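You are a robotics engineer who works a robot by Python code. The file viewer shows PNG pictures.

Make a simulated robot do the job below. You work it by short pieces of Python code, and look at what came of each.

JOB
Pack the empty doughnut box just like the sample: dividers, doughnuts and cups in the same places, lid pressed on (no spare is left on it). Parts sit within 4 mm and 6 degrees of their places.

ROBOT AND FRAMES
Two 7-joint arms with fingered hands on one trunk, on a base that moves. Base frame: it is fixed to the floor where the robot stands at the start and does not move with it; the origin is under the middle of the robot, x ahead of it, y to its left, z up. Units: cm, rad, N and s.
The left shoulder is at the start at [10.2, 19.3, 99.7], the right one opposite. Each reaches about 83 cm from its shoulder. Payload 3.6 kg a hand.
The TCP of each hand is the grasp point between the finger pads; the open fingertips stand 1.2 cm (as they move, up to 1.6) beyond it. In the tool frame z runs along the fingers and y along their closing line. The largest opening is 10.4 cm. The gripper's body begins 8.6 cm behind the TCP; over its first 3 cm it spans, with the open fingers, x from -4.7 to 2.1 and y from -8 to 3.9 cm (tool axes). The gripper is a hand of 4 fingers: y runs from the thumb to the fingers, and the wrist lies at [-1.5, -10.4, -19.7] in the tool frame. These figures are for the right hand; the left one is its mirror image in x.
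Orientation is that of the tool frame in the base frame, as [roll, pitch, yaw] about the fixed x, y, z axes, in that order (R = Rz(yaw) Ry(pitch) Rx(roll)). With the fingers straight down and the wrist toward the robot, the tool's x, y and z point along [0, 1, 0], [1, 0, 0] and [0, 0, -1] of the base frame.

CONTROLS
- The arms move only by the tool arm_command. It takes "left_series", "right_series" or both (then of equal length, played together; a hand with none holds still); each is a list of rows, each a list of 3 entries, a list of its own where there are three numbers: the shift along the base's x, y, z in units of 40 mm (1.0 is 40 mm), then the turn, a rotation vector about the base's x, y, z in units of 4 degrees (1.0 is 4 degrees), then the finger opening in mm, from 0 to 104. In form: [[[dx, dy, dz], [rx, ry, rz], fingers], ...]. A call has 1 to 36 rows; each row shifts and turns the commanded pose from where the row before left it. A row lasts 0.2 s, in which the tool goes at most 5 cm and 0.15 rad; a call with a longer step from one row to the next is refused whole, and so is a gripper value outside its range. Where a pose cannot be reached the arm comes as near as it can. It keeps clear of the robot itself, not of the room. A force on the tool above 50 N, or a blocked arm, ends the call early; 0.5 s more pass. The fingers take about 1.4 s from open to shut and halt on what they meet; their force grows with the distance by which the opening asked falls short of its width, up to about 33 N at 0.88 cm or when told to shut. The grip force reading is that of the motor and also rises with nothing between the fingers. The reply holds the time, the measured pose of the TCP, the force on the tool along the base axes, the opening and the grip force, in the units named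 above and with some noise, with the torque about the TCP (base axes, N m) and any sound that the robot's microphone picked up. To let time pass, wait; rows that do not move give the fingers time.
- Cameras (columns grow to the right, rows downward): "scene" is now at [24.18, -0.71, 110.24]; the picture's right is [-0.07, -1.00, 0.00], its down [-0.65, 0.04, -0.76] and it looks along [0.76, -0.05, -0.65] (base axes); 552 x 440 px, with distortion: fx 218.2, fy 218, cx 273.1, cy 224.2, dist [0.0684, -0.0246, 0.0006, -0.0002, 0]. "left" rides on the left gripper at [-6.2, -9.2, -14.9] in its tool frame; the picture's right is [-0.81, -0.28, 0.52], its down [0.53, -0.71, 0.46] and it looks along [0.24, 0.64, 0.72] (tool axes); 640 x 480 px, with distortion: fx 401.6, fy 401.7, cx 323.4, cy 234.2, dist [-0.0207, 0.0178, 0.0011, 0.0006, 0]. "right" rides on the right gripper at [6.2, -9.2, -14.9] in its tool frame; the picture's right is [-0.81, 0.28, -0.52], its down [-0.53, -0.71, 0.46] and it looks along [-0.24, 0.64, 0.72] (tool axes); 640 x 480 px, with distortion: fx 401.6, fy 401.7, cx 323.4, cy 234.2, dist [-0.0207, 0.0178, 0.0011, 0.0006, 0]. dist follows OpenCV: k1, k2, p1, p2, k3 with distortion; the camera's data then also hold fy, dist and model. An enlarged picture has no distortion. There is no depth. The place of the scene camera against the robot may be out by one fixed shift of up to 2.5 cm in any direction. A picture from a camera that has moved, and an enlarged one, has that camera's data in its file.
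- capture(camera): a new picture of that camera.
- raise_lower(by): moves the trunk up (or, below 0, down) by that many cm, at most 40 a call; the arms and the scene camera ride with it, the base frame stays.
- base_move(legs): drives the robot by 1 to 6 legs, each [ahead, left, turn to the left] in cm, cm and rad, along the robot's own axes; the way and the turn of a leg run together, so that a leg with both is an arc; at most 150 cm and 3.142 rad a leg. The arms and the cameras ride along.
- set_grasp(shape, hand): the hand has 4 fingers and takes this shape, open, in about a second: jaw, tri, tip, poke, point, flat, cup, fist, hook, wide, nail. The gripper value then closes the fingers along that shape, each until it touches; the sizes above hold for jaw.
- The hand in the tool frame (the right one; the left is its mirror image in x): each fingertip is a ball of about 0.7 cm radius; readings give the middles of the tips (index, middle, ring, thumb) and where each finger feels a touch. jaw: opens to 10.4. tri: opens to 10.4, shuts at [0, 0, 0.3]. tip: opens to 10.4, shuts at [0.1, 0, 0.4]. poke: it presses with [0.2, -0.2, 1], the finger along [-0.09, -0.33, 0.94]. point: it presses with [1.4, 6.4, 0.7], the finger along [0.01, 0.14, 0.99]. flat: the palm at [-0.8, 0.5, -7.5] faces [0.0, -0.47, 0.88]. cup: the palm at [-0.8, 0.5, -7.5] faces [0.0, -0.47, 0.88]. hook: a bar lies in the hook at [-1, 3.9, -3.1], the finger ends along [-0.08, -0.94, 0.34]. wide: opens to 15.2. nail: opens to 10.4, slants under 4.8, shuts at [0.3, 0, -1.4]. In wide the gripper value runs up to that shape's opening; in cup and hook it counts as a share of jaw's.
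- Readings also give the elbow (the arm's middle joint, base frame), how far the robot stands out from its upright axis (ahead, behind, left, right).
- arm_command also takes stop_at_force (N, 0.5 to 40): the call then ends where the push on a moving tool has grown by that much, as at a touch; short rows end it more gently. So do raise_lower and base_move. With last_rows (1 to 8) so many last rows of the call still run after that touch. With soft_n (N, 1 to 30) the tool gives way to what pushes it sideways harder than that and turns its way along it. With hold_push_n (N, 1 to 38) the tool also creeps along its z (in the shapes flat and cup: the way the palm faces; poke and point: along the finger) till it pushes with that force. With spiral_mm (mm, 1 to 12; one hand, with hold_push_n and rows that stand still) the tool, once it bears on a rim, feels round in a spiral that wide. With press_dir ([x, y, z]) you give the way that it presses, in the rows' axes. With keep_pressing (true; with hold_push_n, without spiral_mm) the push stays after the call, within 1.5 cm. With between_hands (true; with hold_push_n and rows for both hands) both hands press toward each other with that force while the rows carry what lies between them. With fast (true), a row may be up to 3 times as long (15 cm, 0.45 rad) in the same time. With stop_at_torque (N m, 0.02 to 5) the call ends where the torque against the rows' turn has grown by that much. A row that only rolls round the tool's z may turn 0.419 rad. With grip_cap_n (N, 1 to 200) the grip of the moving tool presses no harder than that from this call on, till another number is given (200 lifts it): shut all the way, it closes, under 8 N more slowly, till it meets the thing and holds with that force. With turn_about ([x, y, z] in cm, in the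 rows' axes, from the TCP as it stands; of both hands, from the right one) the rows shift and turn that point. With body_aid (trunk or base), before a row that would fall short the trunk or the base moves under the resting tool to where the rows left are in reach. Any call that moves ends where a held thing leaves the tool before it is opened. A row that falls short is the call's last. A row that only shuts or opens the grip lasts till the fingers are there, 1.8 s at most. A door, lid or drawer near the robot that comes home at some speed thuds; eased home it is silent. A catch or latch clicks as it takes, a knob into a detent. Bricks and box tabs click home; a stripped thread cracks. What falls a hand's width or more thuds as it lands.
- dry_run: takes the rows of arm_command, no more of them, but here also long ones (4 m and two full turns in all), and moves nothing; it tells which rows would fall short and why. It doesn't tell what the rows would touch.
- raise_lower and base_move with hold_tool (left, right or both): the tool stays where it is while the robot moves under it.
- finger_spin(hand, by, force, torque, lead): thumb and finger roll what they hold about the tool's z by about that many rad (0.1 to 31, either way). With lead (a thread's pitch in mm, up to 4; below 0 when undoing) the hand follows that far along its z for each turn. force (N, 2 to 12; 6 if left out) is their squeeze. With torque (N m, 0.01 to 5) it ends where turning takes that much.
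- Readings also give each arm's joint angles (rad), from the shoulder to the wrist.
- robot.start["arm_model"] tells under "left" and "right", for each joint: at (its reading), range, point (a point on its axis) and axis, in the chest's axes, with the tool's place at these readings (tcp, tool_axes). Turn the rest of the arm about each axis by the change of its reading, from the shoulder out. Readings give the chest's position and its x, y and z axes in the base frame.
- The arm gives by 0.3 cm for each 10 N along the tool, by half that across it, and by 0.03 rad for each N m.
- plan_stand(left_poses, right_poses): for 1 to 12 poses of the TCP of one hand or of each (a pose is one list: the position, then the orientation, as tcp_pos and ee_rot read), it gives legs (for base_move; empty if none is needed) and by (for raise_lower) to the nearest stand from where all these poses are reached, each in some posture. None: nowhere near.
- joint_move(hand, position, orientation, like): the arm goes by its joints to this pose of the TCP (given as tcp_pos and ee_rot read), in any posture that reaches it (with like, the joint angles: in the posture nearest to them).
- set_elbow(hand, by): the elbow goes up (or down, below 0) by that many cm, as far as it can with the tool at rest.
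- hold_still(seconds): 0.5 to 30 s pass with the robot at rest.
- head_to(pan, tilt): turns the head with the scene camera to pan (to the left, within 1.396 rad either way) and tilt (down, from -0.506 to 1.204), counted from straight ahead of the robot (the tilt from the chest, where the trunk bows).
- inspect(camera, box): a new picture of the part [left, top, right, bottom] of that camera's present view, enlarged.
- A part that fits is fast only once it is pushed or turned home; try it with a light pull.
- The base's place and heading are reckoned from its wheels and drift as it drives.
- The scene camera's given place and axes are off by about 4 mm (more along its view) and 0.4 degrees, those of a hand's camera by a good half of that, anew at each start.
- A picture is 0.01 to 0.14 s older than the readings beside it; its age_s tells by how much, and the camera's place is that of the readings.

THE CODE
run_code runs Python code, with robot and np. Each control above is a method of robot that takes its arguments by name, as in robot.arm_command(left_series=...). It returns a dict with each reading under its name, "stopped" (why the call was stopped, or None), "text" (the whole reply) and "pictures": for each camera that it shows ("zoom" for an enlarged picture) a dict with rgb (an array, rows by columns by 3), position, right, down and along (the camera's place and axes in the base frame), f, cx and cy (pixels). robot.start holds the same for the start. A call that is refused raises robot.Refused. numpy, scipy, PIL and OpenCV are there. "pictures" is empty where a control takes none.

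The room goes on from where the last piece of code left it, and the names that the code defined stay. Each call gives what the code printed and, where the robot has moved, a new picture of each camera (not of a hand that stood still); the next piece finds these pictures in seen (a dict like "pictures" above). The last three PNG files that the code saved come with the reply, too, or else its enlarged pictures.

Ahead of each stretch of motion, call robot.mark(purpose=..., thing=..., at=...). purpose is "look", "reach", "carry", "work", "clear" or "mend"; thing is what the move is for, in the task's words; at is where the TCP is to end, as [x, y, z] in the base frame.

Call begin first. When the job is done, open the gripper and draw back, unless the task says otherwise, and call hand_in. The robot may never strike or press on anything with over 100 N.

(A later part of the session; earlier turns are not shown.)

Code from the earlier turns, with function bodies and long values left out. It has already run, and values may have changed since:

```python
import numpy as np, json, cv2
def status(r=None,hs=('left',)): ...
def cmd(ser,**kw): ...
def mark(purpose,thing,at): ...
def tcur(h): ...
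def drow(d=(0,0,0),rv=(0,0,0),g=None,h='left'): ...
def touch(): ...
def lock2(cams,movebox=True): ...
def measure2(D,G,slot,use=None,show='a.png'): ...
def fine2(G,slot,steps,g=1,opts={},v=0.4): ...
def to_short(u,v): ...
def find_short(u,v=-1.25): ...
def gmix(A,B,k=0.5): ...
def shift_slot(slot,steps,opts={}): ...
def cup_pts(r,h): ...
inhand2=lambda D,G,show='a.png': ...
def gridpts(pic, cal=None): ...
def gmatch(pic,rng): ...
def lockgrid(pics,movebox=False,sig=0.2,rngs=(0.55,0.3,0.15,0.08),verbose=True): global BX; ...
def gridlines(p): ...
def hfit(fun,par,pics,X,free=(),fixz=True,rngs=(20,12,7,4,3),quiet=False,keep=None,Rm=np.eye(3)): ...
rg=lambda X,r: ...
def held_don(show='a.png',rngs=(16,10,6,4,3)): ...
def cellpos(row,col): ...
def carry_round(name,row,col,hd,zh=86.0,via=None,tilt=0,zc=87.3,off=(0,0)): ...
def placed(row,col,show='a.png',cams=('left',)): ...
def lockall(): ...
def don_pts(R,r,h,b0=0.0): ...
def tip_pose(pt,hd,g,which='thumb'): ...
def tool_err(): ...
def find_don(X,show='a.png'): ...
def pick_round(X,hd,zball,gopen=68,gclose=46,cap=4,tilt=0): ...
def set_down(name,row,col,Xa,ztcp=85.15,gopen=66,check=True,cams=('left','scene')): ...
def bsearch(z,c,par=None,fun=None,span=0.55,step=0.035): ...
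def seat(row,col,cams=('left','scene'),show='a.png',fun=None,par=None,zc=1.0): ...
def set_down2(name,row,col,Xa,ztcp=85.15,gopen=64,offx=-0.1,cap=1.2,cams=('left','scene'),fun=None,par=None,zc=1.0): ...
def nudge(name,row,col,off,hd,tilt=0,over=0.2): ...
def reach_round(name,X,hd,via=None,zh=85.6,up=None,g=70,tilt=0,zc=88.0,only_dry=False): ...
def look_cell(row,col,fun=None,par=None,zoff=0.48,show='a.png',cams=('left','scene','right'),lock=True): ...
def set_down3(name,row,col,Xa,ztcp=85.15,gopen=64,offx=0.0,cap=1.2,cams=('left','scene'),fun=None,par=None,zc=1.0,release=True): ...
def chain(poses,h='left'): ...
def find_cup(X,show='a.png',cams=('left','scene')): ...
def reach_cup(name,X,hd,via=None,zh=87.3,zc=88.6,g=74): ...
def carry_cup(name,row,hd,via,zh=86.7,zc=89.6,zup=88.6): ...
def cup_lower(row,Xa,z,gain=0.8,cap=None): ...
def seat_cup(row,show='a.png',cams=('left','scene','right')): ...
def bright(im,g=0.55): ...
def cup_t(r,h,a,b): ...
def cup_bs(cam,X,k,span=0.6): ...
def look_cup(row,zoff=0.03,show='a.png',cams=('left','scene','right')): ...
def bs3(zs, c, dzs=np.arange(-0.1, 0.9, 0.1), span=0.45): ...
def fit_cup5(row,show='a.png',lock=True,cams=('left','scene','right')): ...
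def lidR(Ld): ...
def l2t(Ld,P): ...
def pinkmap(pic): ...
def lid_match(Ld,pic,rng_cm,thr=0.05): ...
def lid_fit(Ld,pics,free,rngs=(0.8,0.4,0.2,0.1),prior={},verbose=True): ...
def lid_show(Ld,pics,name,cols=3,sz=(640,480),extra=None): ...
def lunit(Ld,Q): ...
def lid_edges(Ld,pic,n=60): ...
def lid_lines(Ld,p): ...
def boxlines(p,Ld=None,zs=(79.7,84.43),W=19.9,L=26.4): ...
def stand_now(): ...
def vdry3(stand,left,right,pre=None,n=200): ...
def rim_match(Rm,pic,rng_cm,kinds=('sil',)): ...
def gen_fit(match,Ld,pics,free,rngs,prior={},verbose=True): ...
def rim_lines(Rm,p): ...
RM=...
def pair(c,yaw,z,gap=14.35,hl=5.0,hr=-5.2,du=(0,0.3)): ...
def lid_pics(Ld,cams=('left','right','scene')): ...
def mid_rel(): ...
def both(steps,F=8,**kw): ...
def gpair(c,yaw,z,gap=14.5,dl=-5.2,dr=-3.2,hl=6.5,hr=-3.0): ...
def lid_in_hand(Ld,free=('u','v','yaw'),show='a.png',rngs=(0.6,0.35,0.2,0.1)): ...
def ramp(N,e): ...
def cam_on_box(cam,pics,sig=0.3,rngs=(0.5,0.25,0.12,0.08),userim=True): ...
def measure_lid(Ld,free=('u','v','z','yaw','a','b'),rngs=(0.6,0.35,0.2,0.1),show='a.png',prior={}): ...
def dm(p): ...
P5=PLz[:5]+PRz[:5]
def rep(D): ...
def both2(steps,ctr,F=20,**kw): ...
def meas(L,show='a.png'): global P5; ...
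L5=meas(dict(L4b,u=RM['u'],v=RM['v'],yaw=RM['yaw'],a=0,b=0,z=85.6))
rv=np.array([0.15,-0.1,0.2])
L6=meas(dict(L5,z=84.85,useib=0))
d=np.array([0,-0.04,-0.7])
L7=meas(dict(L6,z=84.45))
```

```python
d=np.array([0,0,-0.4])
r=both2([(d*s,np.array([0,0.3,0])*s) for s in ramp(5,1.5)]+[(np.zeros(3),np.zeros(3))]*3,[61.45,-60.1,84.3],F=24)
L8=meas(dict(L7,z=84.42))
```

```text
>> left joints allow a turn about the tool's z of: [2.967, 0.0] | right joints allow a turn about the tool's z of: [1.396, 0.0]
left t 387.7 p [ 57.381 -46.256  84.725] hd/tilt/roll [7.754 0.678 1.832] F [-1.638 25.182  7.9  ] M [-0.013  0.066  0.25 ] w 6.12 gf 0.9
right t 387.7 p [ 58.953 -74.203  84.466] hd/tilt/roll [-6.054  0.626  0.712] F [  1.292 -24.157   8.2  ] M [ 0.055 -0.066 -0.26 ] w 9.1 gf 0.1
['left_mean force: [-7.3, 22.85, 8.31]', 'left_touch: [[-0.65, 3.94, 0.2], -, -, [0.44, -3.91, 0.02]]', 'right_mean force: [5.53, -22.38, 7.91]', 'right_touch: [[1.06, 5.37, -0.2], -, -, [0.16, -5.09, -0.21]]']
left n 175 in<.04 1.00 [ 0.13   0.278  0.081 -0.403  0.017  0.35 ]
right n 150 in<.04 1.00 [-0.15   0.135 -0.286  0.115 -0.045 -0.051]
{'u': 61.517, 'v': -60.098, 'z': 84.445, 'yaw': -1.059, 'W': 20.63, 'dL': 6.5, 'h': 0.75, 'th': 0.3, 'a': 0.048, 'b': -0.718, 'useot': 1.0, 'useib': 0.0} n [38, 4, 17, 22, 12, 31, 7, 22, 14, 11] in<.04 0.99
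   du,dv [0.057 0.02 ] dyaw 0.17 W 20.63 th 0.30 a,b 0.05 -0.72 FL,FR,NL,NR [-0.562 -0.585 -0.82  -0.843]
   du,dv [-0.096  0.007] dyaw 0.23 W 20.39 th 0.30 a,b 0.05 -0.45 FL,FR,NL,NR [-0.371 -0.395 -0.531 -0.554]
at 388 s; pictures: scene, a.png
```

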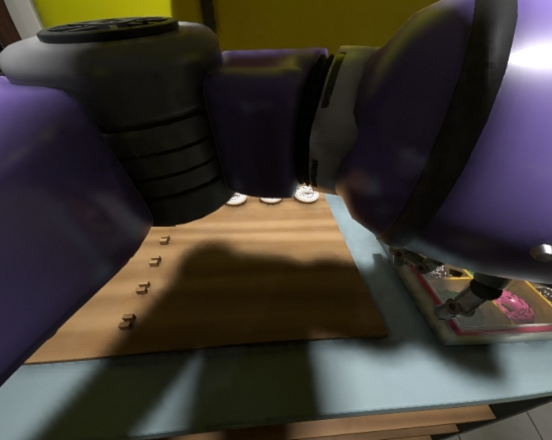

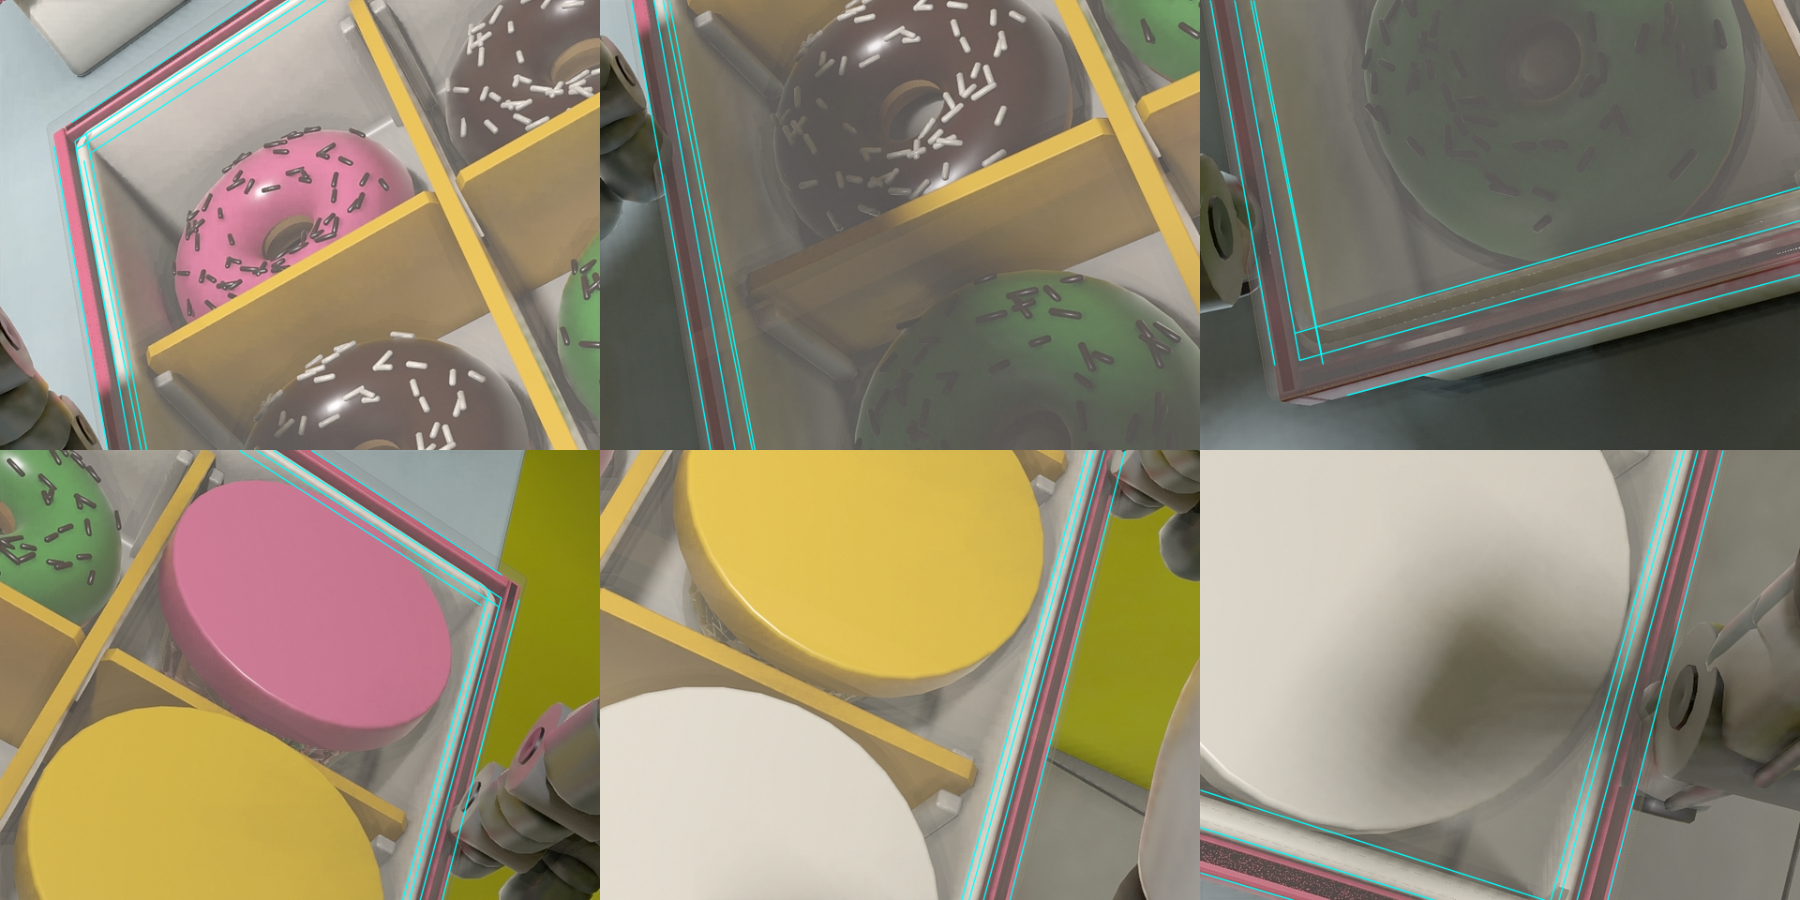

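```python
d=np.array([0,0,0.92])
r=both2([(d*s,np.zeros(3)) for s in ramp(7,2)]+[(np.zeros(3),np.zeros(3))]*3,[61.45,-60.1,84.3],F=20)
L9=meas(dict(L8,z=84.6,b=0))
```

```text
>> left joints allow a turn about the tool's z of: [2.967, 0.0] | right joints allow a turn about the tool's z of: [1.396, 0.0]
left t 390.2 p [ 57.42  -46.243  85.235] hd/tilt/roll [7.598 0.593 1.951] F [-0.317 20.066  0.1  ] M [0.054 0.048 0.21 ] w 6.13 gf 0.9
right t 390.2 p [ 58.91  -74.385  84.839] hd/tilt/roll [-6.038  0.316  0.873] F [  1.149 -19.667   0.2  ] M [ 0.009 -0.044 -0.18 ] w 8.98 gf 0.1
['left_mean force: [-5.94, 19.21, -0.54]', 'left_touch: [[-0.82, 3.82, 0.37], -, -, [0.38, -3.87, 0.25]]', 'right_mean force: [5.86, -19.47, -0.81]', 'right_touch: [[1.04, 5.4, 0.05], -, -, [0.15, -5.28, -0.06]]']
left n 169 in<.04 1.00 [ 0.099  0.36   0.081 -0.391  0.028  0.324]
right n 142 in<.04 1.00 [-0.173  0.026 -0.313  0.009 -0.03   0.08 ]
{'u': 61.504, 'v': -60.071, 'z': 84.736, 'yaw': -1.125, 'W': 20.63, 'dL': 6.5, 'h': 0.75, 'th': 0.3, 'a': 0.089, 'b': -0.59, 'useot': 1.0, 'useib': 0.0} n [36, 4, 19, 23, 12, 34, 7, 24, 16, 10] in<.04 0.97
   du,dv [0.044 0.047] dyaw 0.10 W 20.63 th 0.30 a,b 0.09 -0.59 FL,FR,NL,NR [-0.284 -0.326 -0.496 -0.538]
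   du,dv [-0.107  0.032] dyaw 0.17 W 20.39 th 0.30 a,b 0.10 -0.31 FL,FR,NL,NR [-0.093 -0.14  -0.202 -0.249]
at 390 s; pictures: scene, right, left, a.png
```

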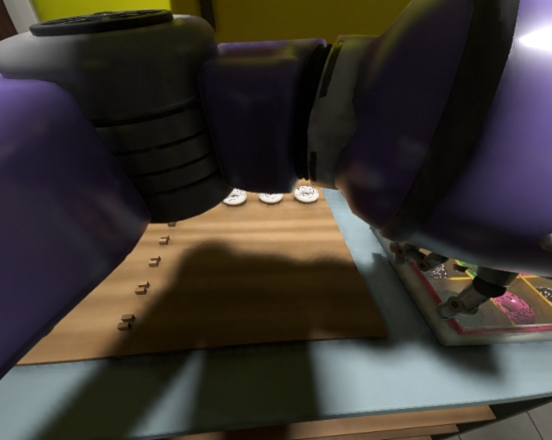

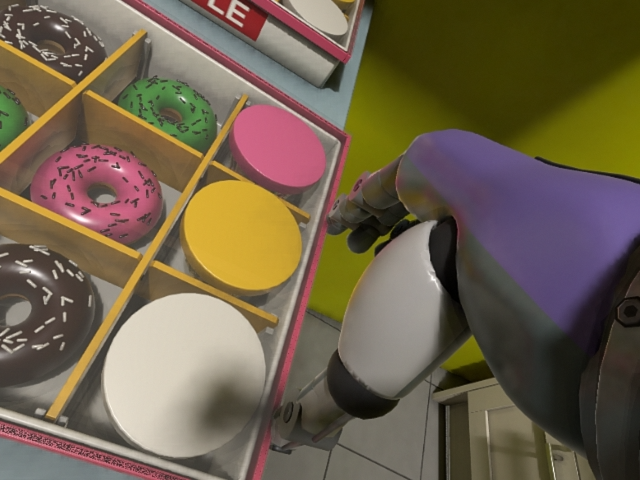

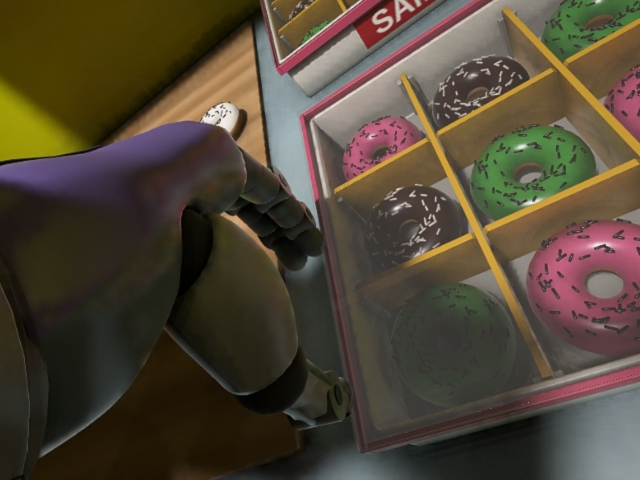

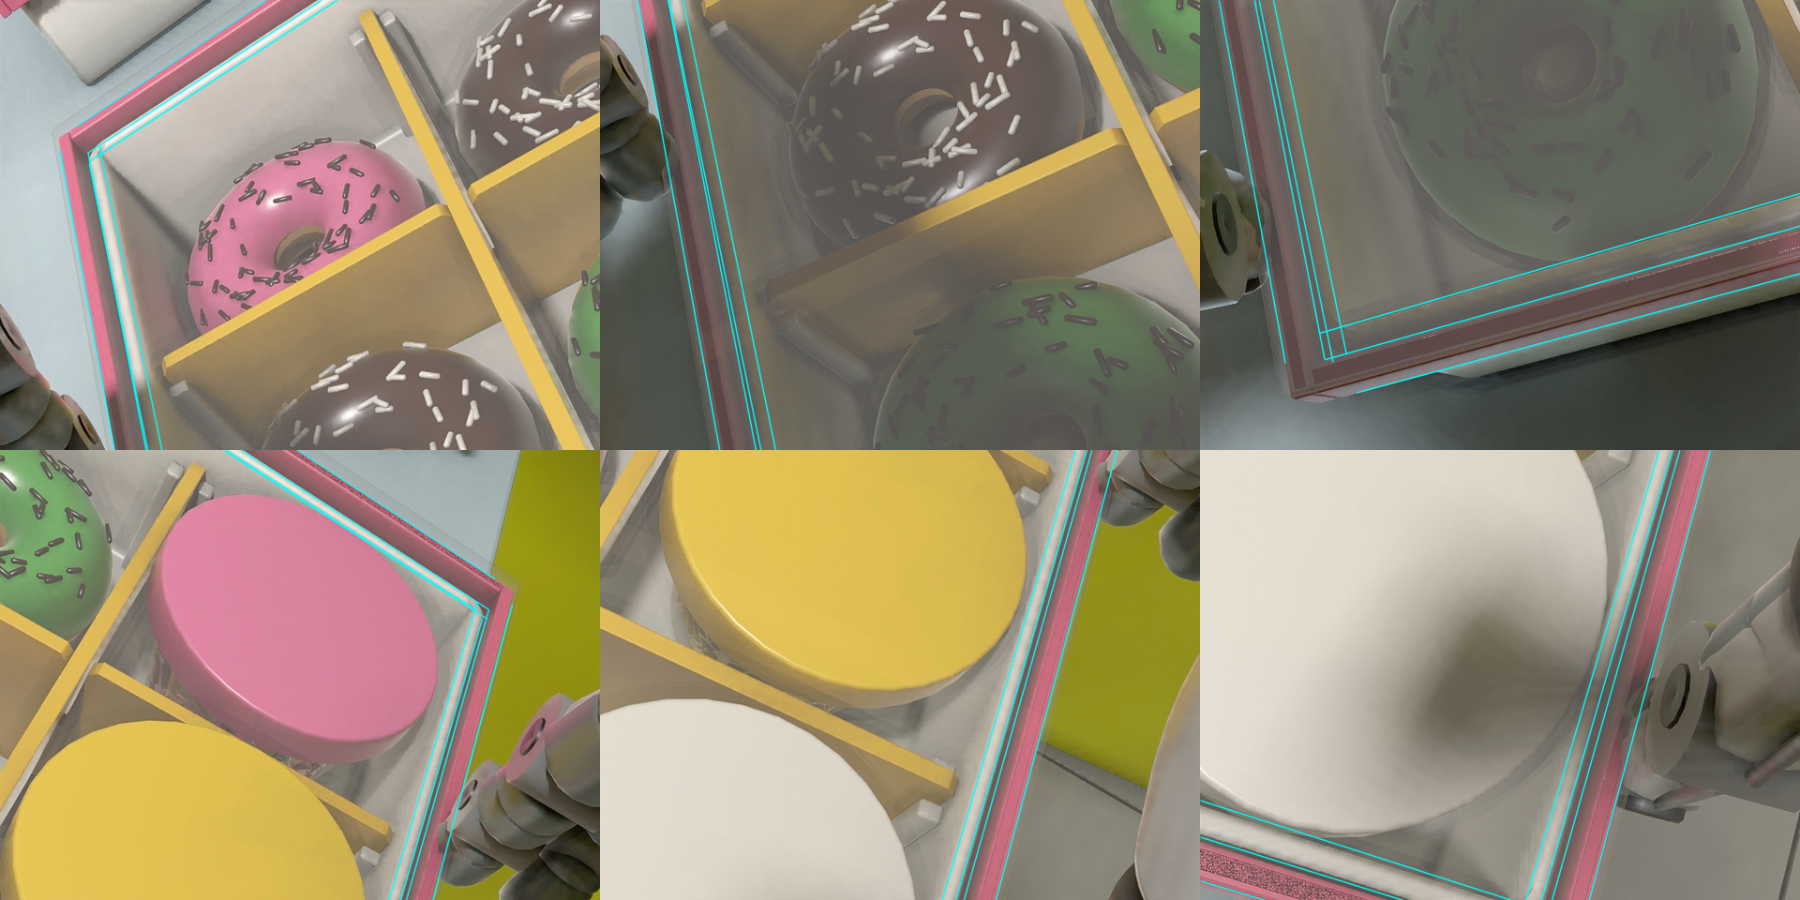

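```python
mark('mend','lid',tcur('left')[0]+[0,0,0.9])
d=np.array([0,-0.03,0.95]);rv=np.array([-0.05,0.35,0.0])
r=both2([(d*s,rv*s) for s in ramp(6,2)],[61.45,-60.1,84.5],F=20)
L10=meas(dict(L9,z=85.65,b=0,useib=1))
```

```text
>> left joints allow a turn about the tool's z of: [2.967, 0.0] | right joints allow a turn about the tool's z of: [1.396, 0.0]
left t 391.9 p [ 57.529 -46.232  86.413] hd/tilt/roll [7.471 0.268 1.961] F [-0.145 18.777 -0.1  ] M [0.033 0.084 0.21 ] w 6.18 gf 0.6
right t 391.9 p [ 58.805 -74.476  85.688] hd/tilt/roll [-5.733 -0.104  0.711] F [  0.164 -19.093   0.5  ] M [ 0.014 -0.024 -0.17 ] w 8.96 gf 0.1
['left_touch: [[-0.79, 3.83, 0.36], -, -, [0.39, -3.79, 0.28]]', 'right_touch: [[0.9, 5.29, -0.02], -, -, [0.21, -5.21, 0.0]]']
left n 150 in<.04 1.00 [ 0.266  0.496  0.17  -0.3   -0.028  0.308]
right n 148 in<.04 1.00 [-0.171 -0.122 -0.312  0.01  -0.052 -0.022]
{'u': 61.571, 'v': -60.143, 'z': 85.631, 'yaw': -1.192, 'W': 20.63, 'dL': 6.5, 'h': 0.75, 'th': 0.3, 'a': 0.176, 'b': 0.107, 'useot': 1.0, 'useib': 1.0} n [75, 12, 41, 26, 11, 72, 19, 51, 32] in<.04 0.97
   du,dv [ 0.112 -0.023] dyaw 0.03 W 20.63 th 0.30 a,b 0.18 0.11 FL,FR,NL,NR [0.506 0.423 0.545 0.461]
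   du,dv [ 0.077 -0.024] dyaw 0.02 W 20.59 th 0.30 a,b 0.16 0.15 FL,FR,NL,NR [0.543 0.467 0.595 0.519]
at 392 s; pictures: scene, right, left, a.png
```

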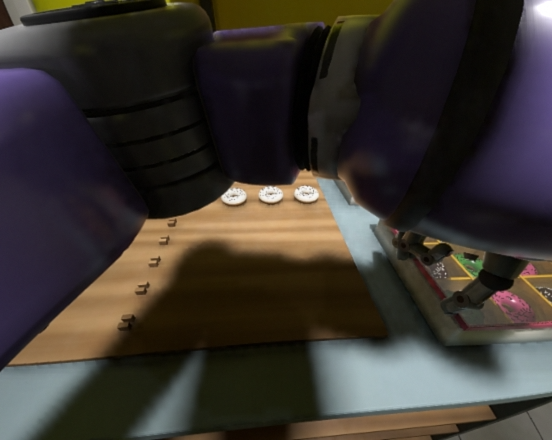

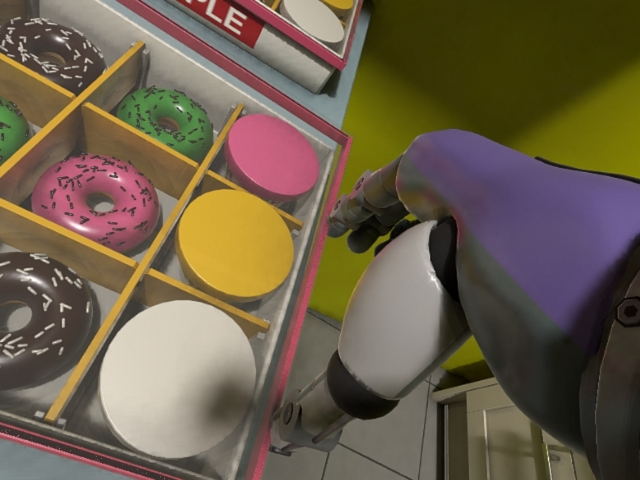

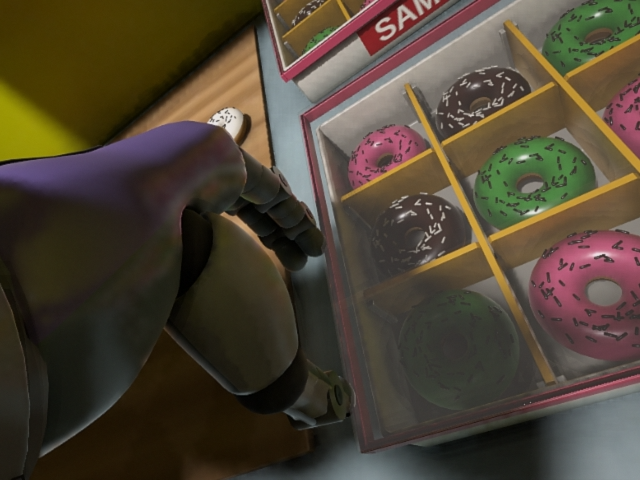

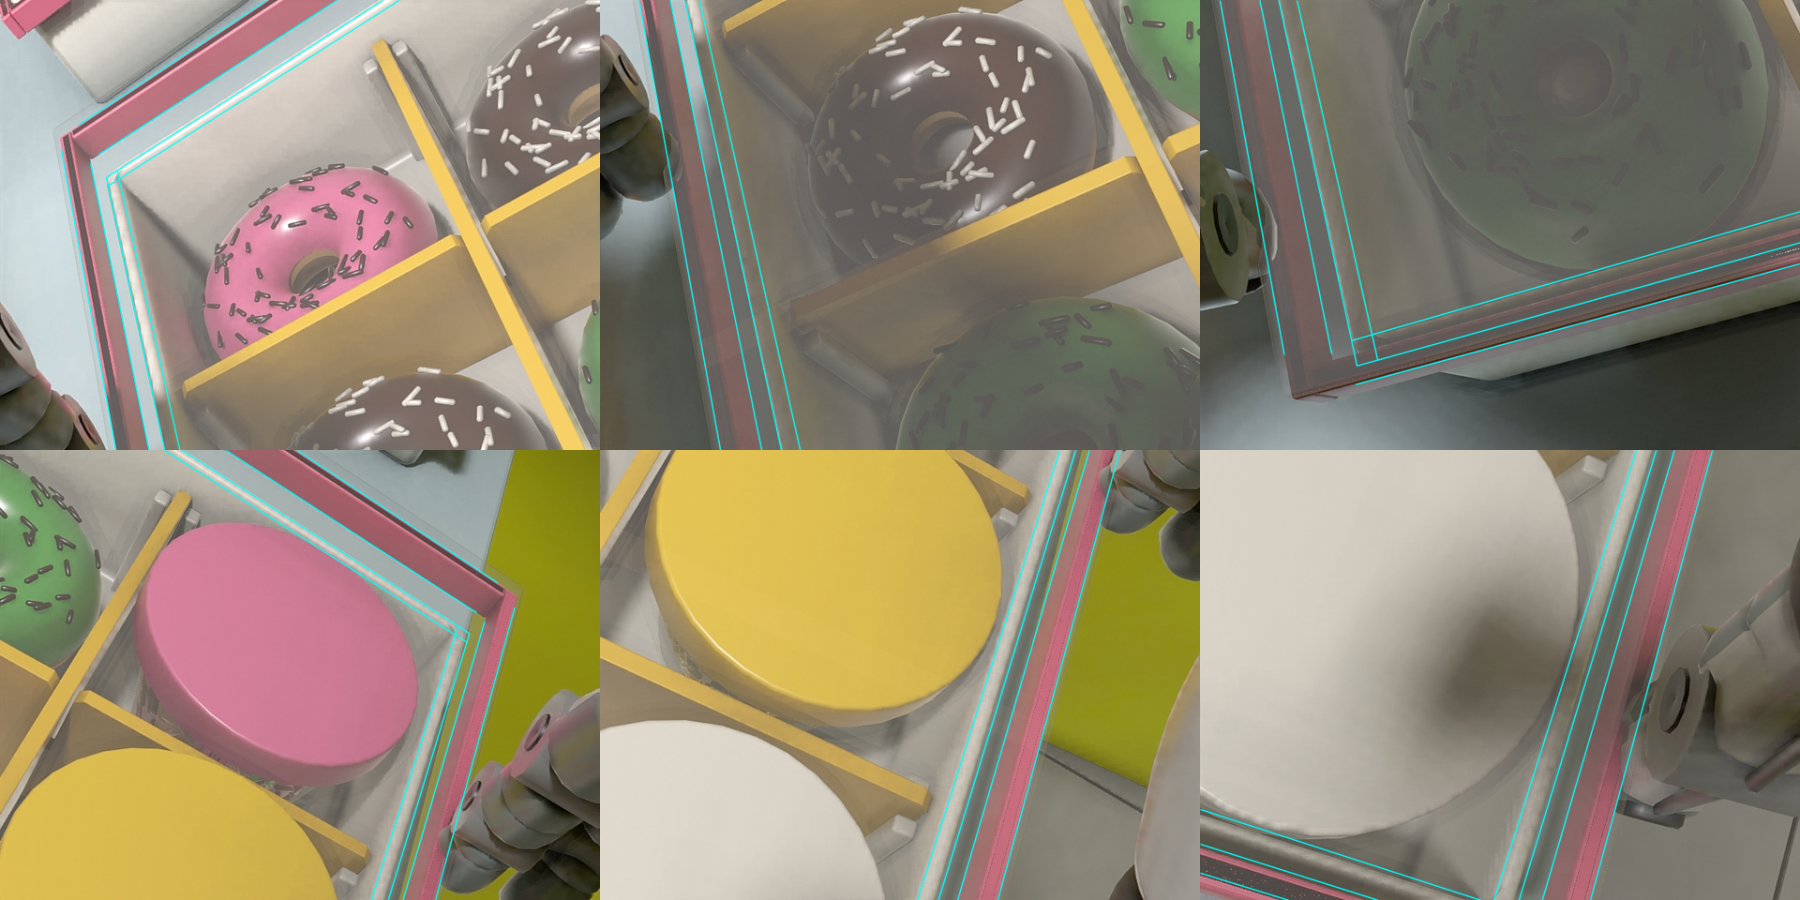

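```python
E=lid_fit(dict(L10,useib=0),P5,('u','v','z','yaw','a','b'),rngs=(0.15,0.1),verbose=False);rep(E)
mark('work','lid',tcur('left')[0]-[0,0,1.3])
d=np.array([-0.07,0.02,-0.8]);rv=np.array([-0.1,0,0.0])
r=both2([(d*s,rv*s) for s in ramp(6,2)]+[(np.zeros(3),np.zeros(3))]*2,[61.45,-60.1,85.2],F=20)
L11=meas(dict(L10,z=84.85,useib=0))
```

```text
du,dv [ 0.111 -0.024] dyaw 0.03 W 20.63 th 0.30 a,b 0.17 0.08 FL,FR,NL,NR [0.505 0.425 0.534 0.454]
>> left joints allow a turn about the tool's z of: [2.967, 0.0] | right joints allow a turn about the tool's z of: [1.396, 0.0]
left t 393.7 p [ 57.398 -46.334  85.469] hd/tilt/roll [7.741 0.136 1.675] F [-0.659 19.95   0.   ] M [ 0.033 -0.071  0.22 ] w 6.2 gf 0.4
right t 393.7 p [ 58.668 -74.317  85.135] hd/tilt/roll [-5.845  0.471  0.771] F [ -0.507 -20.052   0.7  ] M [-0.002 -0.238 -0.11 ] w 9.13 gf 0.1
['left_mean force: [-5.97, 18.62, 0.75]', 'left_touch: [[-0.78, 3.87, 0.25], -, -, [0.42, -3.77, 0.14]]', 'right_mean force: [5.48, -19.64, 0.93]', 'right_touch: [[0.96, 5.36, -0.05], -, -, [0.15, -5.24, -0.07]]']
left n 165 in<.04 1.00 [ 0.07   0.456  0.064 -0.385  0.001  0.238]
right n 128 in<.04 1.00 [-0.084 -0.071 -0.171  0.016 -0.049  0.048]
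{'u': 61.435, 'v': -60.122, 'z': 85.023, 'yaw': -1.188, 'W': 20.63, 'dL': 6.5, 'h': 0.75, 'th': 0.3, 'a': 0.051, 'b': -1.06, 'useot': 1.0, 'useib': 0.0} n [34, 3, 14, 17, 11, 31, 7, 22, 14] in<.04 0.93
   du,dv [-0.024 -0.005] dyaw 0.04 W 20.63 th 0.30 a,b 0.05 -1.06 FL,FR,NL,NR [ 0.078  0.054 -0.303 -0.327]
   du,dv [-0.267 -0.013] dyaw 0.03 W 20.40 th 0.30 a,b -0.01 -1.01 FL,FR,NL,NR [ 0.308  0.311 -0.052 -0.049]
at 394 s; pictures: scene, right, left, a.png
```

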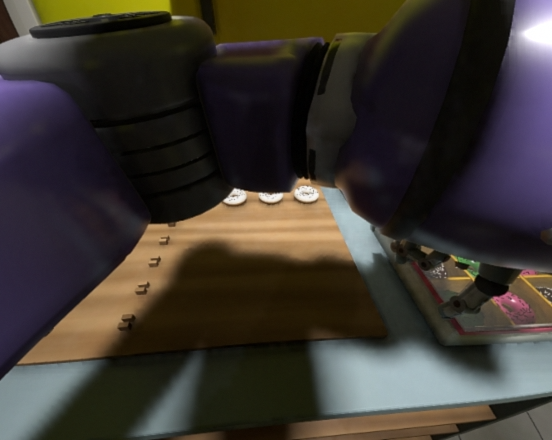

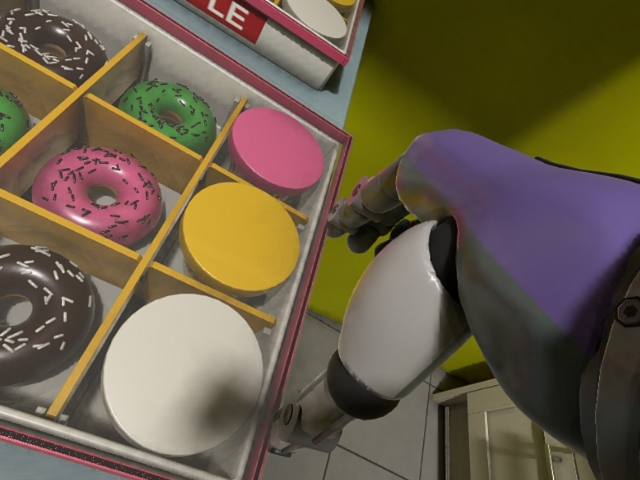

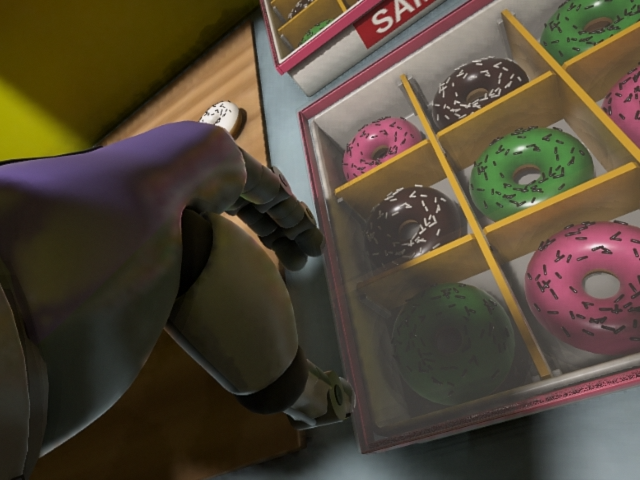

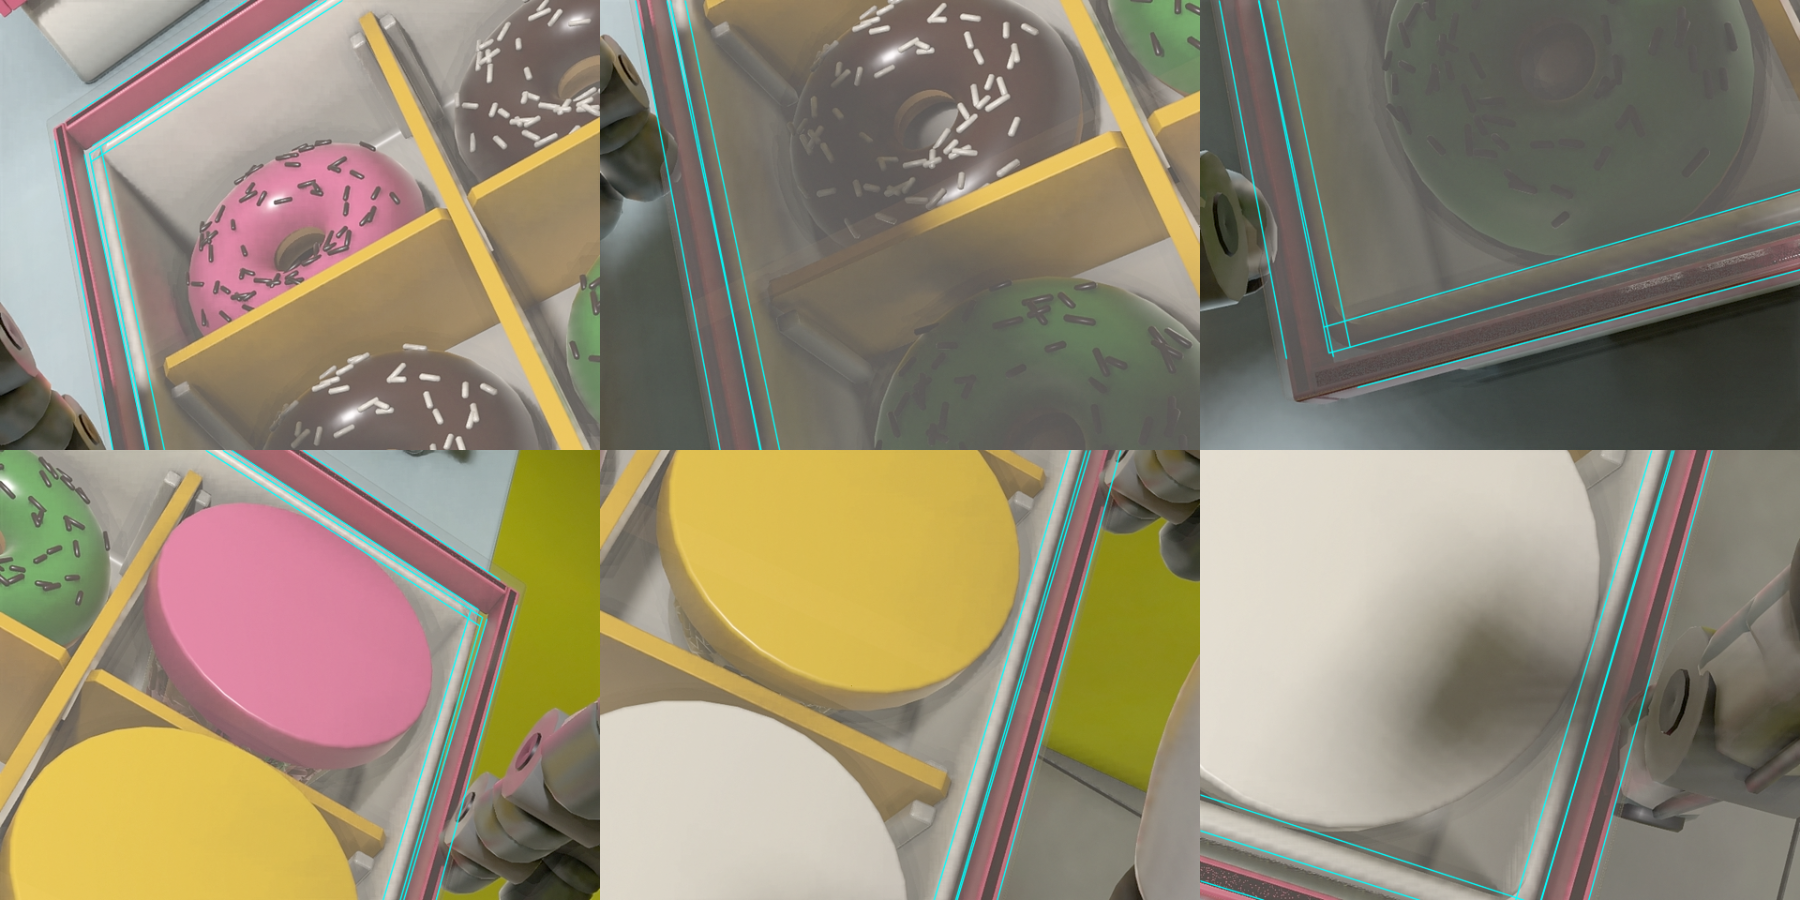

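```python
d=np.array([0.22,0,0.0])
r=both2([(d*s,np.zeros(3)) for s in ramp(4,1.5)]+[(np.zeros(3),np.zeros(3))]*2,[61.45,-60.1,84.8],F=20)
L12=meas(dict(L11,z=84.85,b=0,useib=0))
```

```text
>> left joints allow a turn about the tool's z of: [2.967, 0.0] | right joints allow a turn about the tool's z of: [1.396, 0.0]
left t 395.4 p [ 57.563 -46.195  85.403] hd/tilt/roll [7.787 0.122 1.732] F [-1.161 20.395  0.   ] M [0.086 0.049 0.24 ] w 6.2 gf 0.7
right t 395.4 p [ 58.868 -74.443  84.97 ] hd/tilt/roll [-5.851 -0.244  0.767] F [ -0.616 -19.298  -1.6  ] M [-0.025 -0.055 -0.15 ] w 8.94 gf 0.1
['left_mean force: [-5.61, 18.93, -0.38]', 'left_touch: [[-0.85, 3.93, 0.25], -, -, [0.46, -3.79, 0.21]]', 'right_mean force: [4.82, -19.26, -0.53]', 'right_touch: [[1.1, 5.42, -0.11], -, -, [0.15, -5.16, 0.01]]']
left n 156 in<.04 1.00 [ 0.176  0.403  0.048 -0.383 -0.084  0.157]
right n 138 in<.04 1.00 [-0.156 -0.074 -0.299  0.057 -0.1   -0.072]
{'u': 61.535, 'v': -60.125, 'z': 84.893, 'yaw': -1.109, 'W': 20.63, 'dL': 6.5, 'h': 0.75, 'th': 0.3, 'a': -0.012, 'b': -0.534, 'useot': 1.0, 'useib': 0.0} n [34, 4, 15, 20, 12, 33, 7, 23, 14, 10] in<.04 0.97
   du,dv [ 0.076 -0.006] dyaw 0.12 W 20.63 th 0.30 a,b -0.01 -0.53 FL,FR,NL,NR [-0.161 -0.155 -0.353 -0.347]
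   du,dv [-0.073 -0.02 ] dyaw 0.19 W 20.39 th 0.30 a,b 0.01 -0.24 FL,FR,NL,NR [ 0.035  0.032 -0.051 -0.053]
at 395 s; pictures: scene, a.png
```

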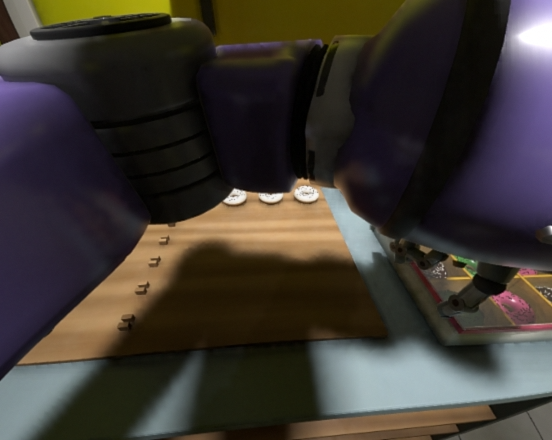

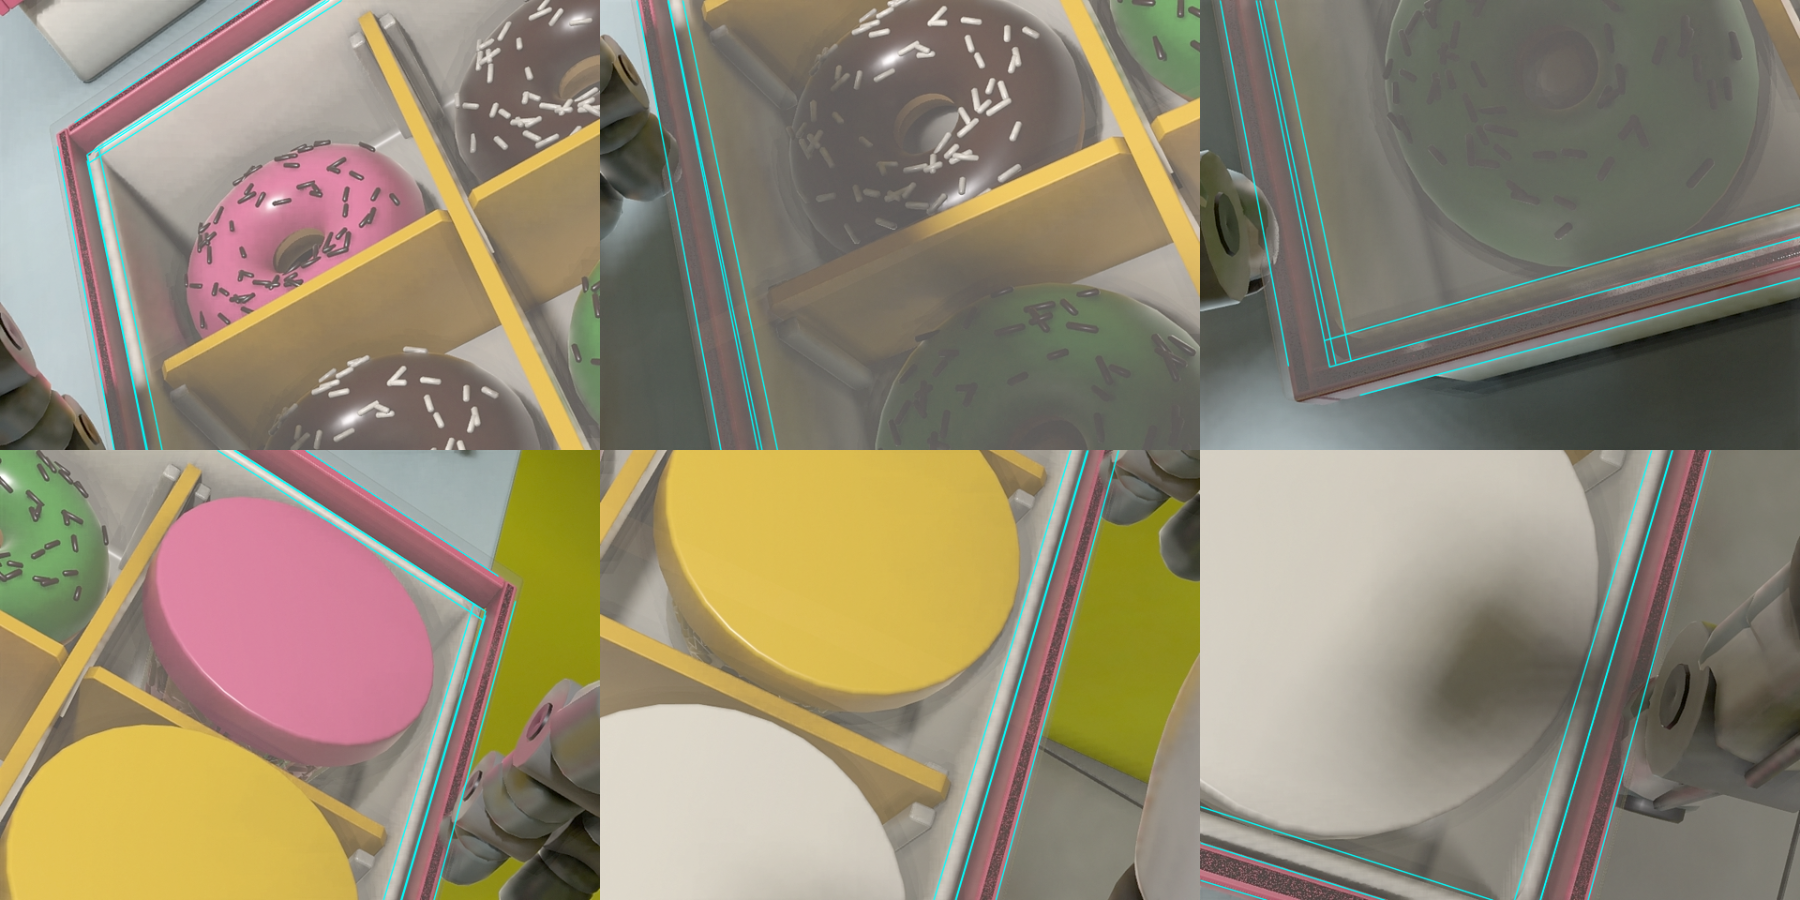

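```python
d=np.array([-0.05,0,-0.55])
r=both2([(d*s,np.zeros(3)) for s in ramp(5,1.5)]+[(np.zeros(3),np.zeros(3))]*2,[61.45,-60.1,84.6],F=12)
e=np.array([-np.sin(np.radians(RM['yaw'])),np.cos(np.radians(RM['yaw'])),0])
mark('clear','lid',tcur('left')[0]+e*1.0)
r=cmd({'left_series':[drow(e*s) for s in (0.25,0.35,0.35)],'right_series':[drow(-e*s,h='right') for s in (0.25,0.35,0.35)]});status(r,('left','right'));print([l for l in r['text'].split('\n') if 'touch' in l or 'mean' in l])
L13=meas(dict(L12,z=84.45,b=0,useib=0))
```

```text
>> left joints allow a turn about the tool's z of: [2.967, 0.0] | right joints allow a turn about the tool's z of: [1.396, 0.0]
left t 397.3 p [ 57.398 -45.983  85.048] hd/tilt/roll [7.273 0.045 1.45 ] F [-0.192 11.647  1.   ] M [0.04  0.072 0.11 ] w 6.15 gf 0.1
right t 397.3 p [ 59.066 -74.401  84.544] hd/tilt/roll [-5.501  0.166  0.588] F [ -0.161 -11.034   1.6  ] M [-0.008 -0.07   0.06 ] w 9.28 gf 0.0
['left_mean force: [-3.39, 12.57, 1.33]', 'left_touch: [[-1.0, 3.74, 0.33], -, -, [0.06, -3.77, 0.17]]', 'right_mean force: [4.35, -12.1, 0.61]', 'right_touch: [[1.25, 5.23, -0.01], -, -, [0.43, -5.37, -0.04]]']
>> left joints allow a turn about the tool's z of: [3.142, -0.175] | right joints allow a turn about the tool's z of: [1.396, 0.0]
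left t 398.4 p [ 57.447 -45.446  85.112] hd/tilt/roll [6.91  0.046 0.95 ] F [-0.288  1.63  -0.3  ] M [ 0.019 -0.005 -0.02 ] w 6.08 gf 0.2
right t 398.4 p [ 59.019 -74.908  84.572] hd/tilt/roll [-5.069 -0.271  0.9  ] F [-0.583 -2.95  -0.4  ] M [-0.037 -0.021  0.12 ] w 8.98 gf 0.1
['left_touch: [[-1.53, 3.69, 0.24], -, -, [-0.46, -3.94, 0.21]]', 'right_touch: [-, -, -, [0.92, -5.22, 0.0]]']
left n 132 in<.04 1.00 [ 0.204  0.55   0.12  -0.274 -0.118  0.135]
right n 137 in<.04 1.00 [-0.17   0.152 -0.225  0.152 -0.147 -0.063]
{'u': 61.458, 'v': -60.065, 'z': 84.508, 'yaw': -0.907, 'W': 20.63, 'dL': 6.5, 'h': 0.75, 'th': 0.3, 'a': 0.142, 'b': -0.495, 'useot': 1.0, 'useib': 0.0} n [34, 3, 15, 17, 12, 35, 6, 25, 16, 10] in<.04 1.00
   du,dv [-0.003  0.052] dyaw 0.32 W 20.63 th 0.30 a,b 0.14 -0.49 FL,FR,NL,NR [-0.517 -0.584 -0.695 -0.762]
   du,dv [-0.119  0.044] dyaw 0.37 W 20.46 th 0.30 a,b 0.15 -0.18 FL,FR,NL,NR [-0.367 -0.437 -0.432 -0.502]
at 398 s; pictures: scene, right, left, a.png
```

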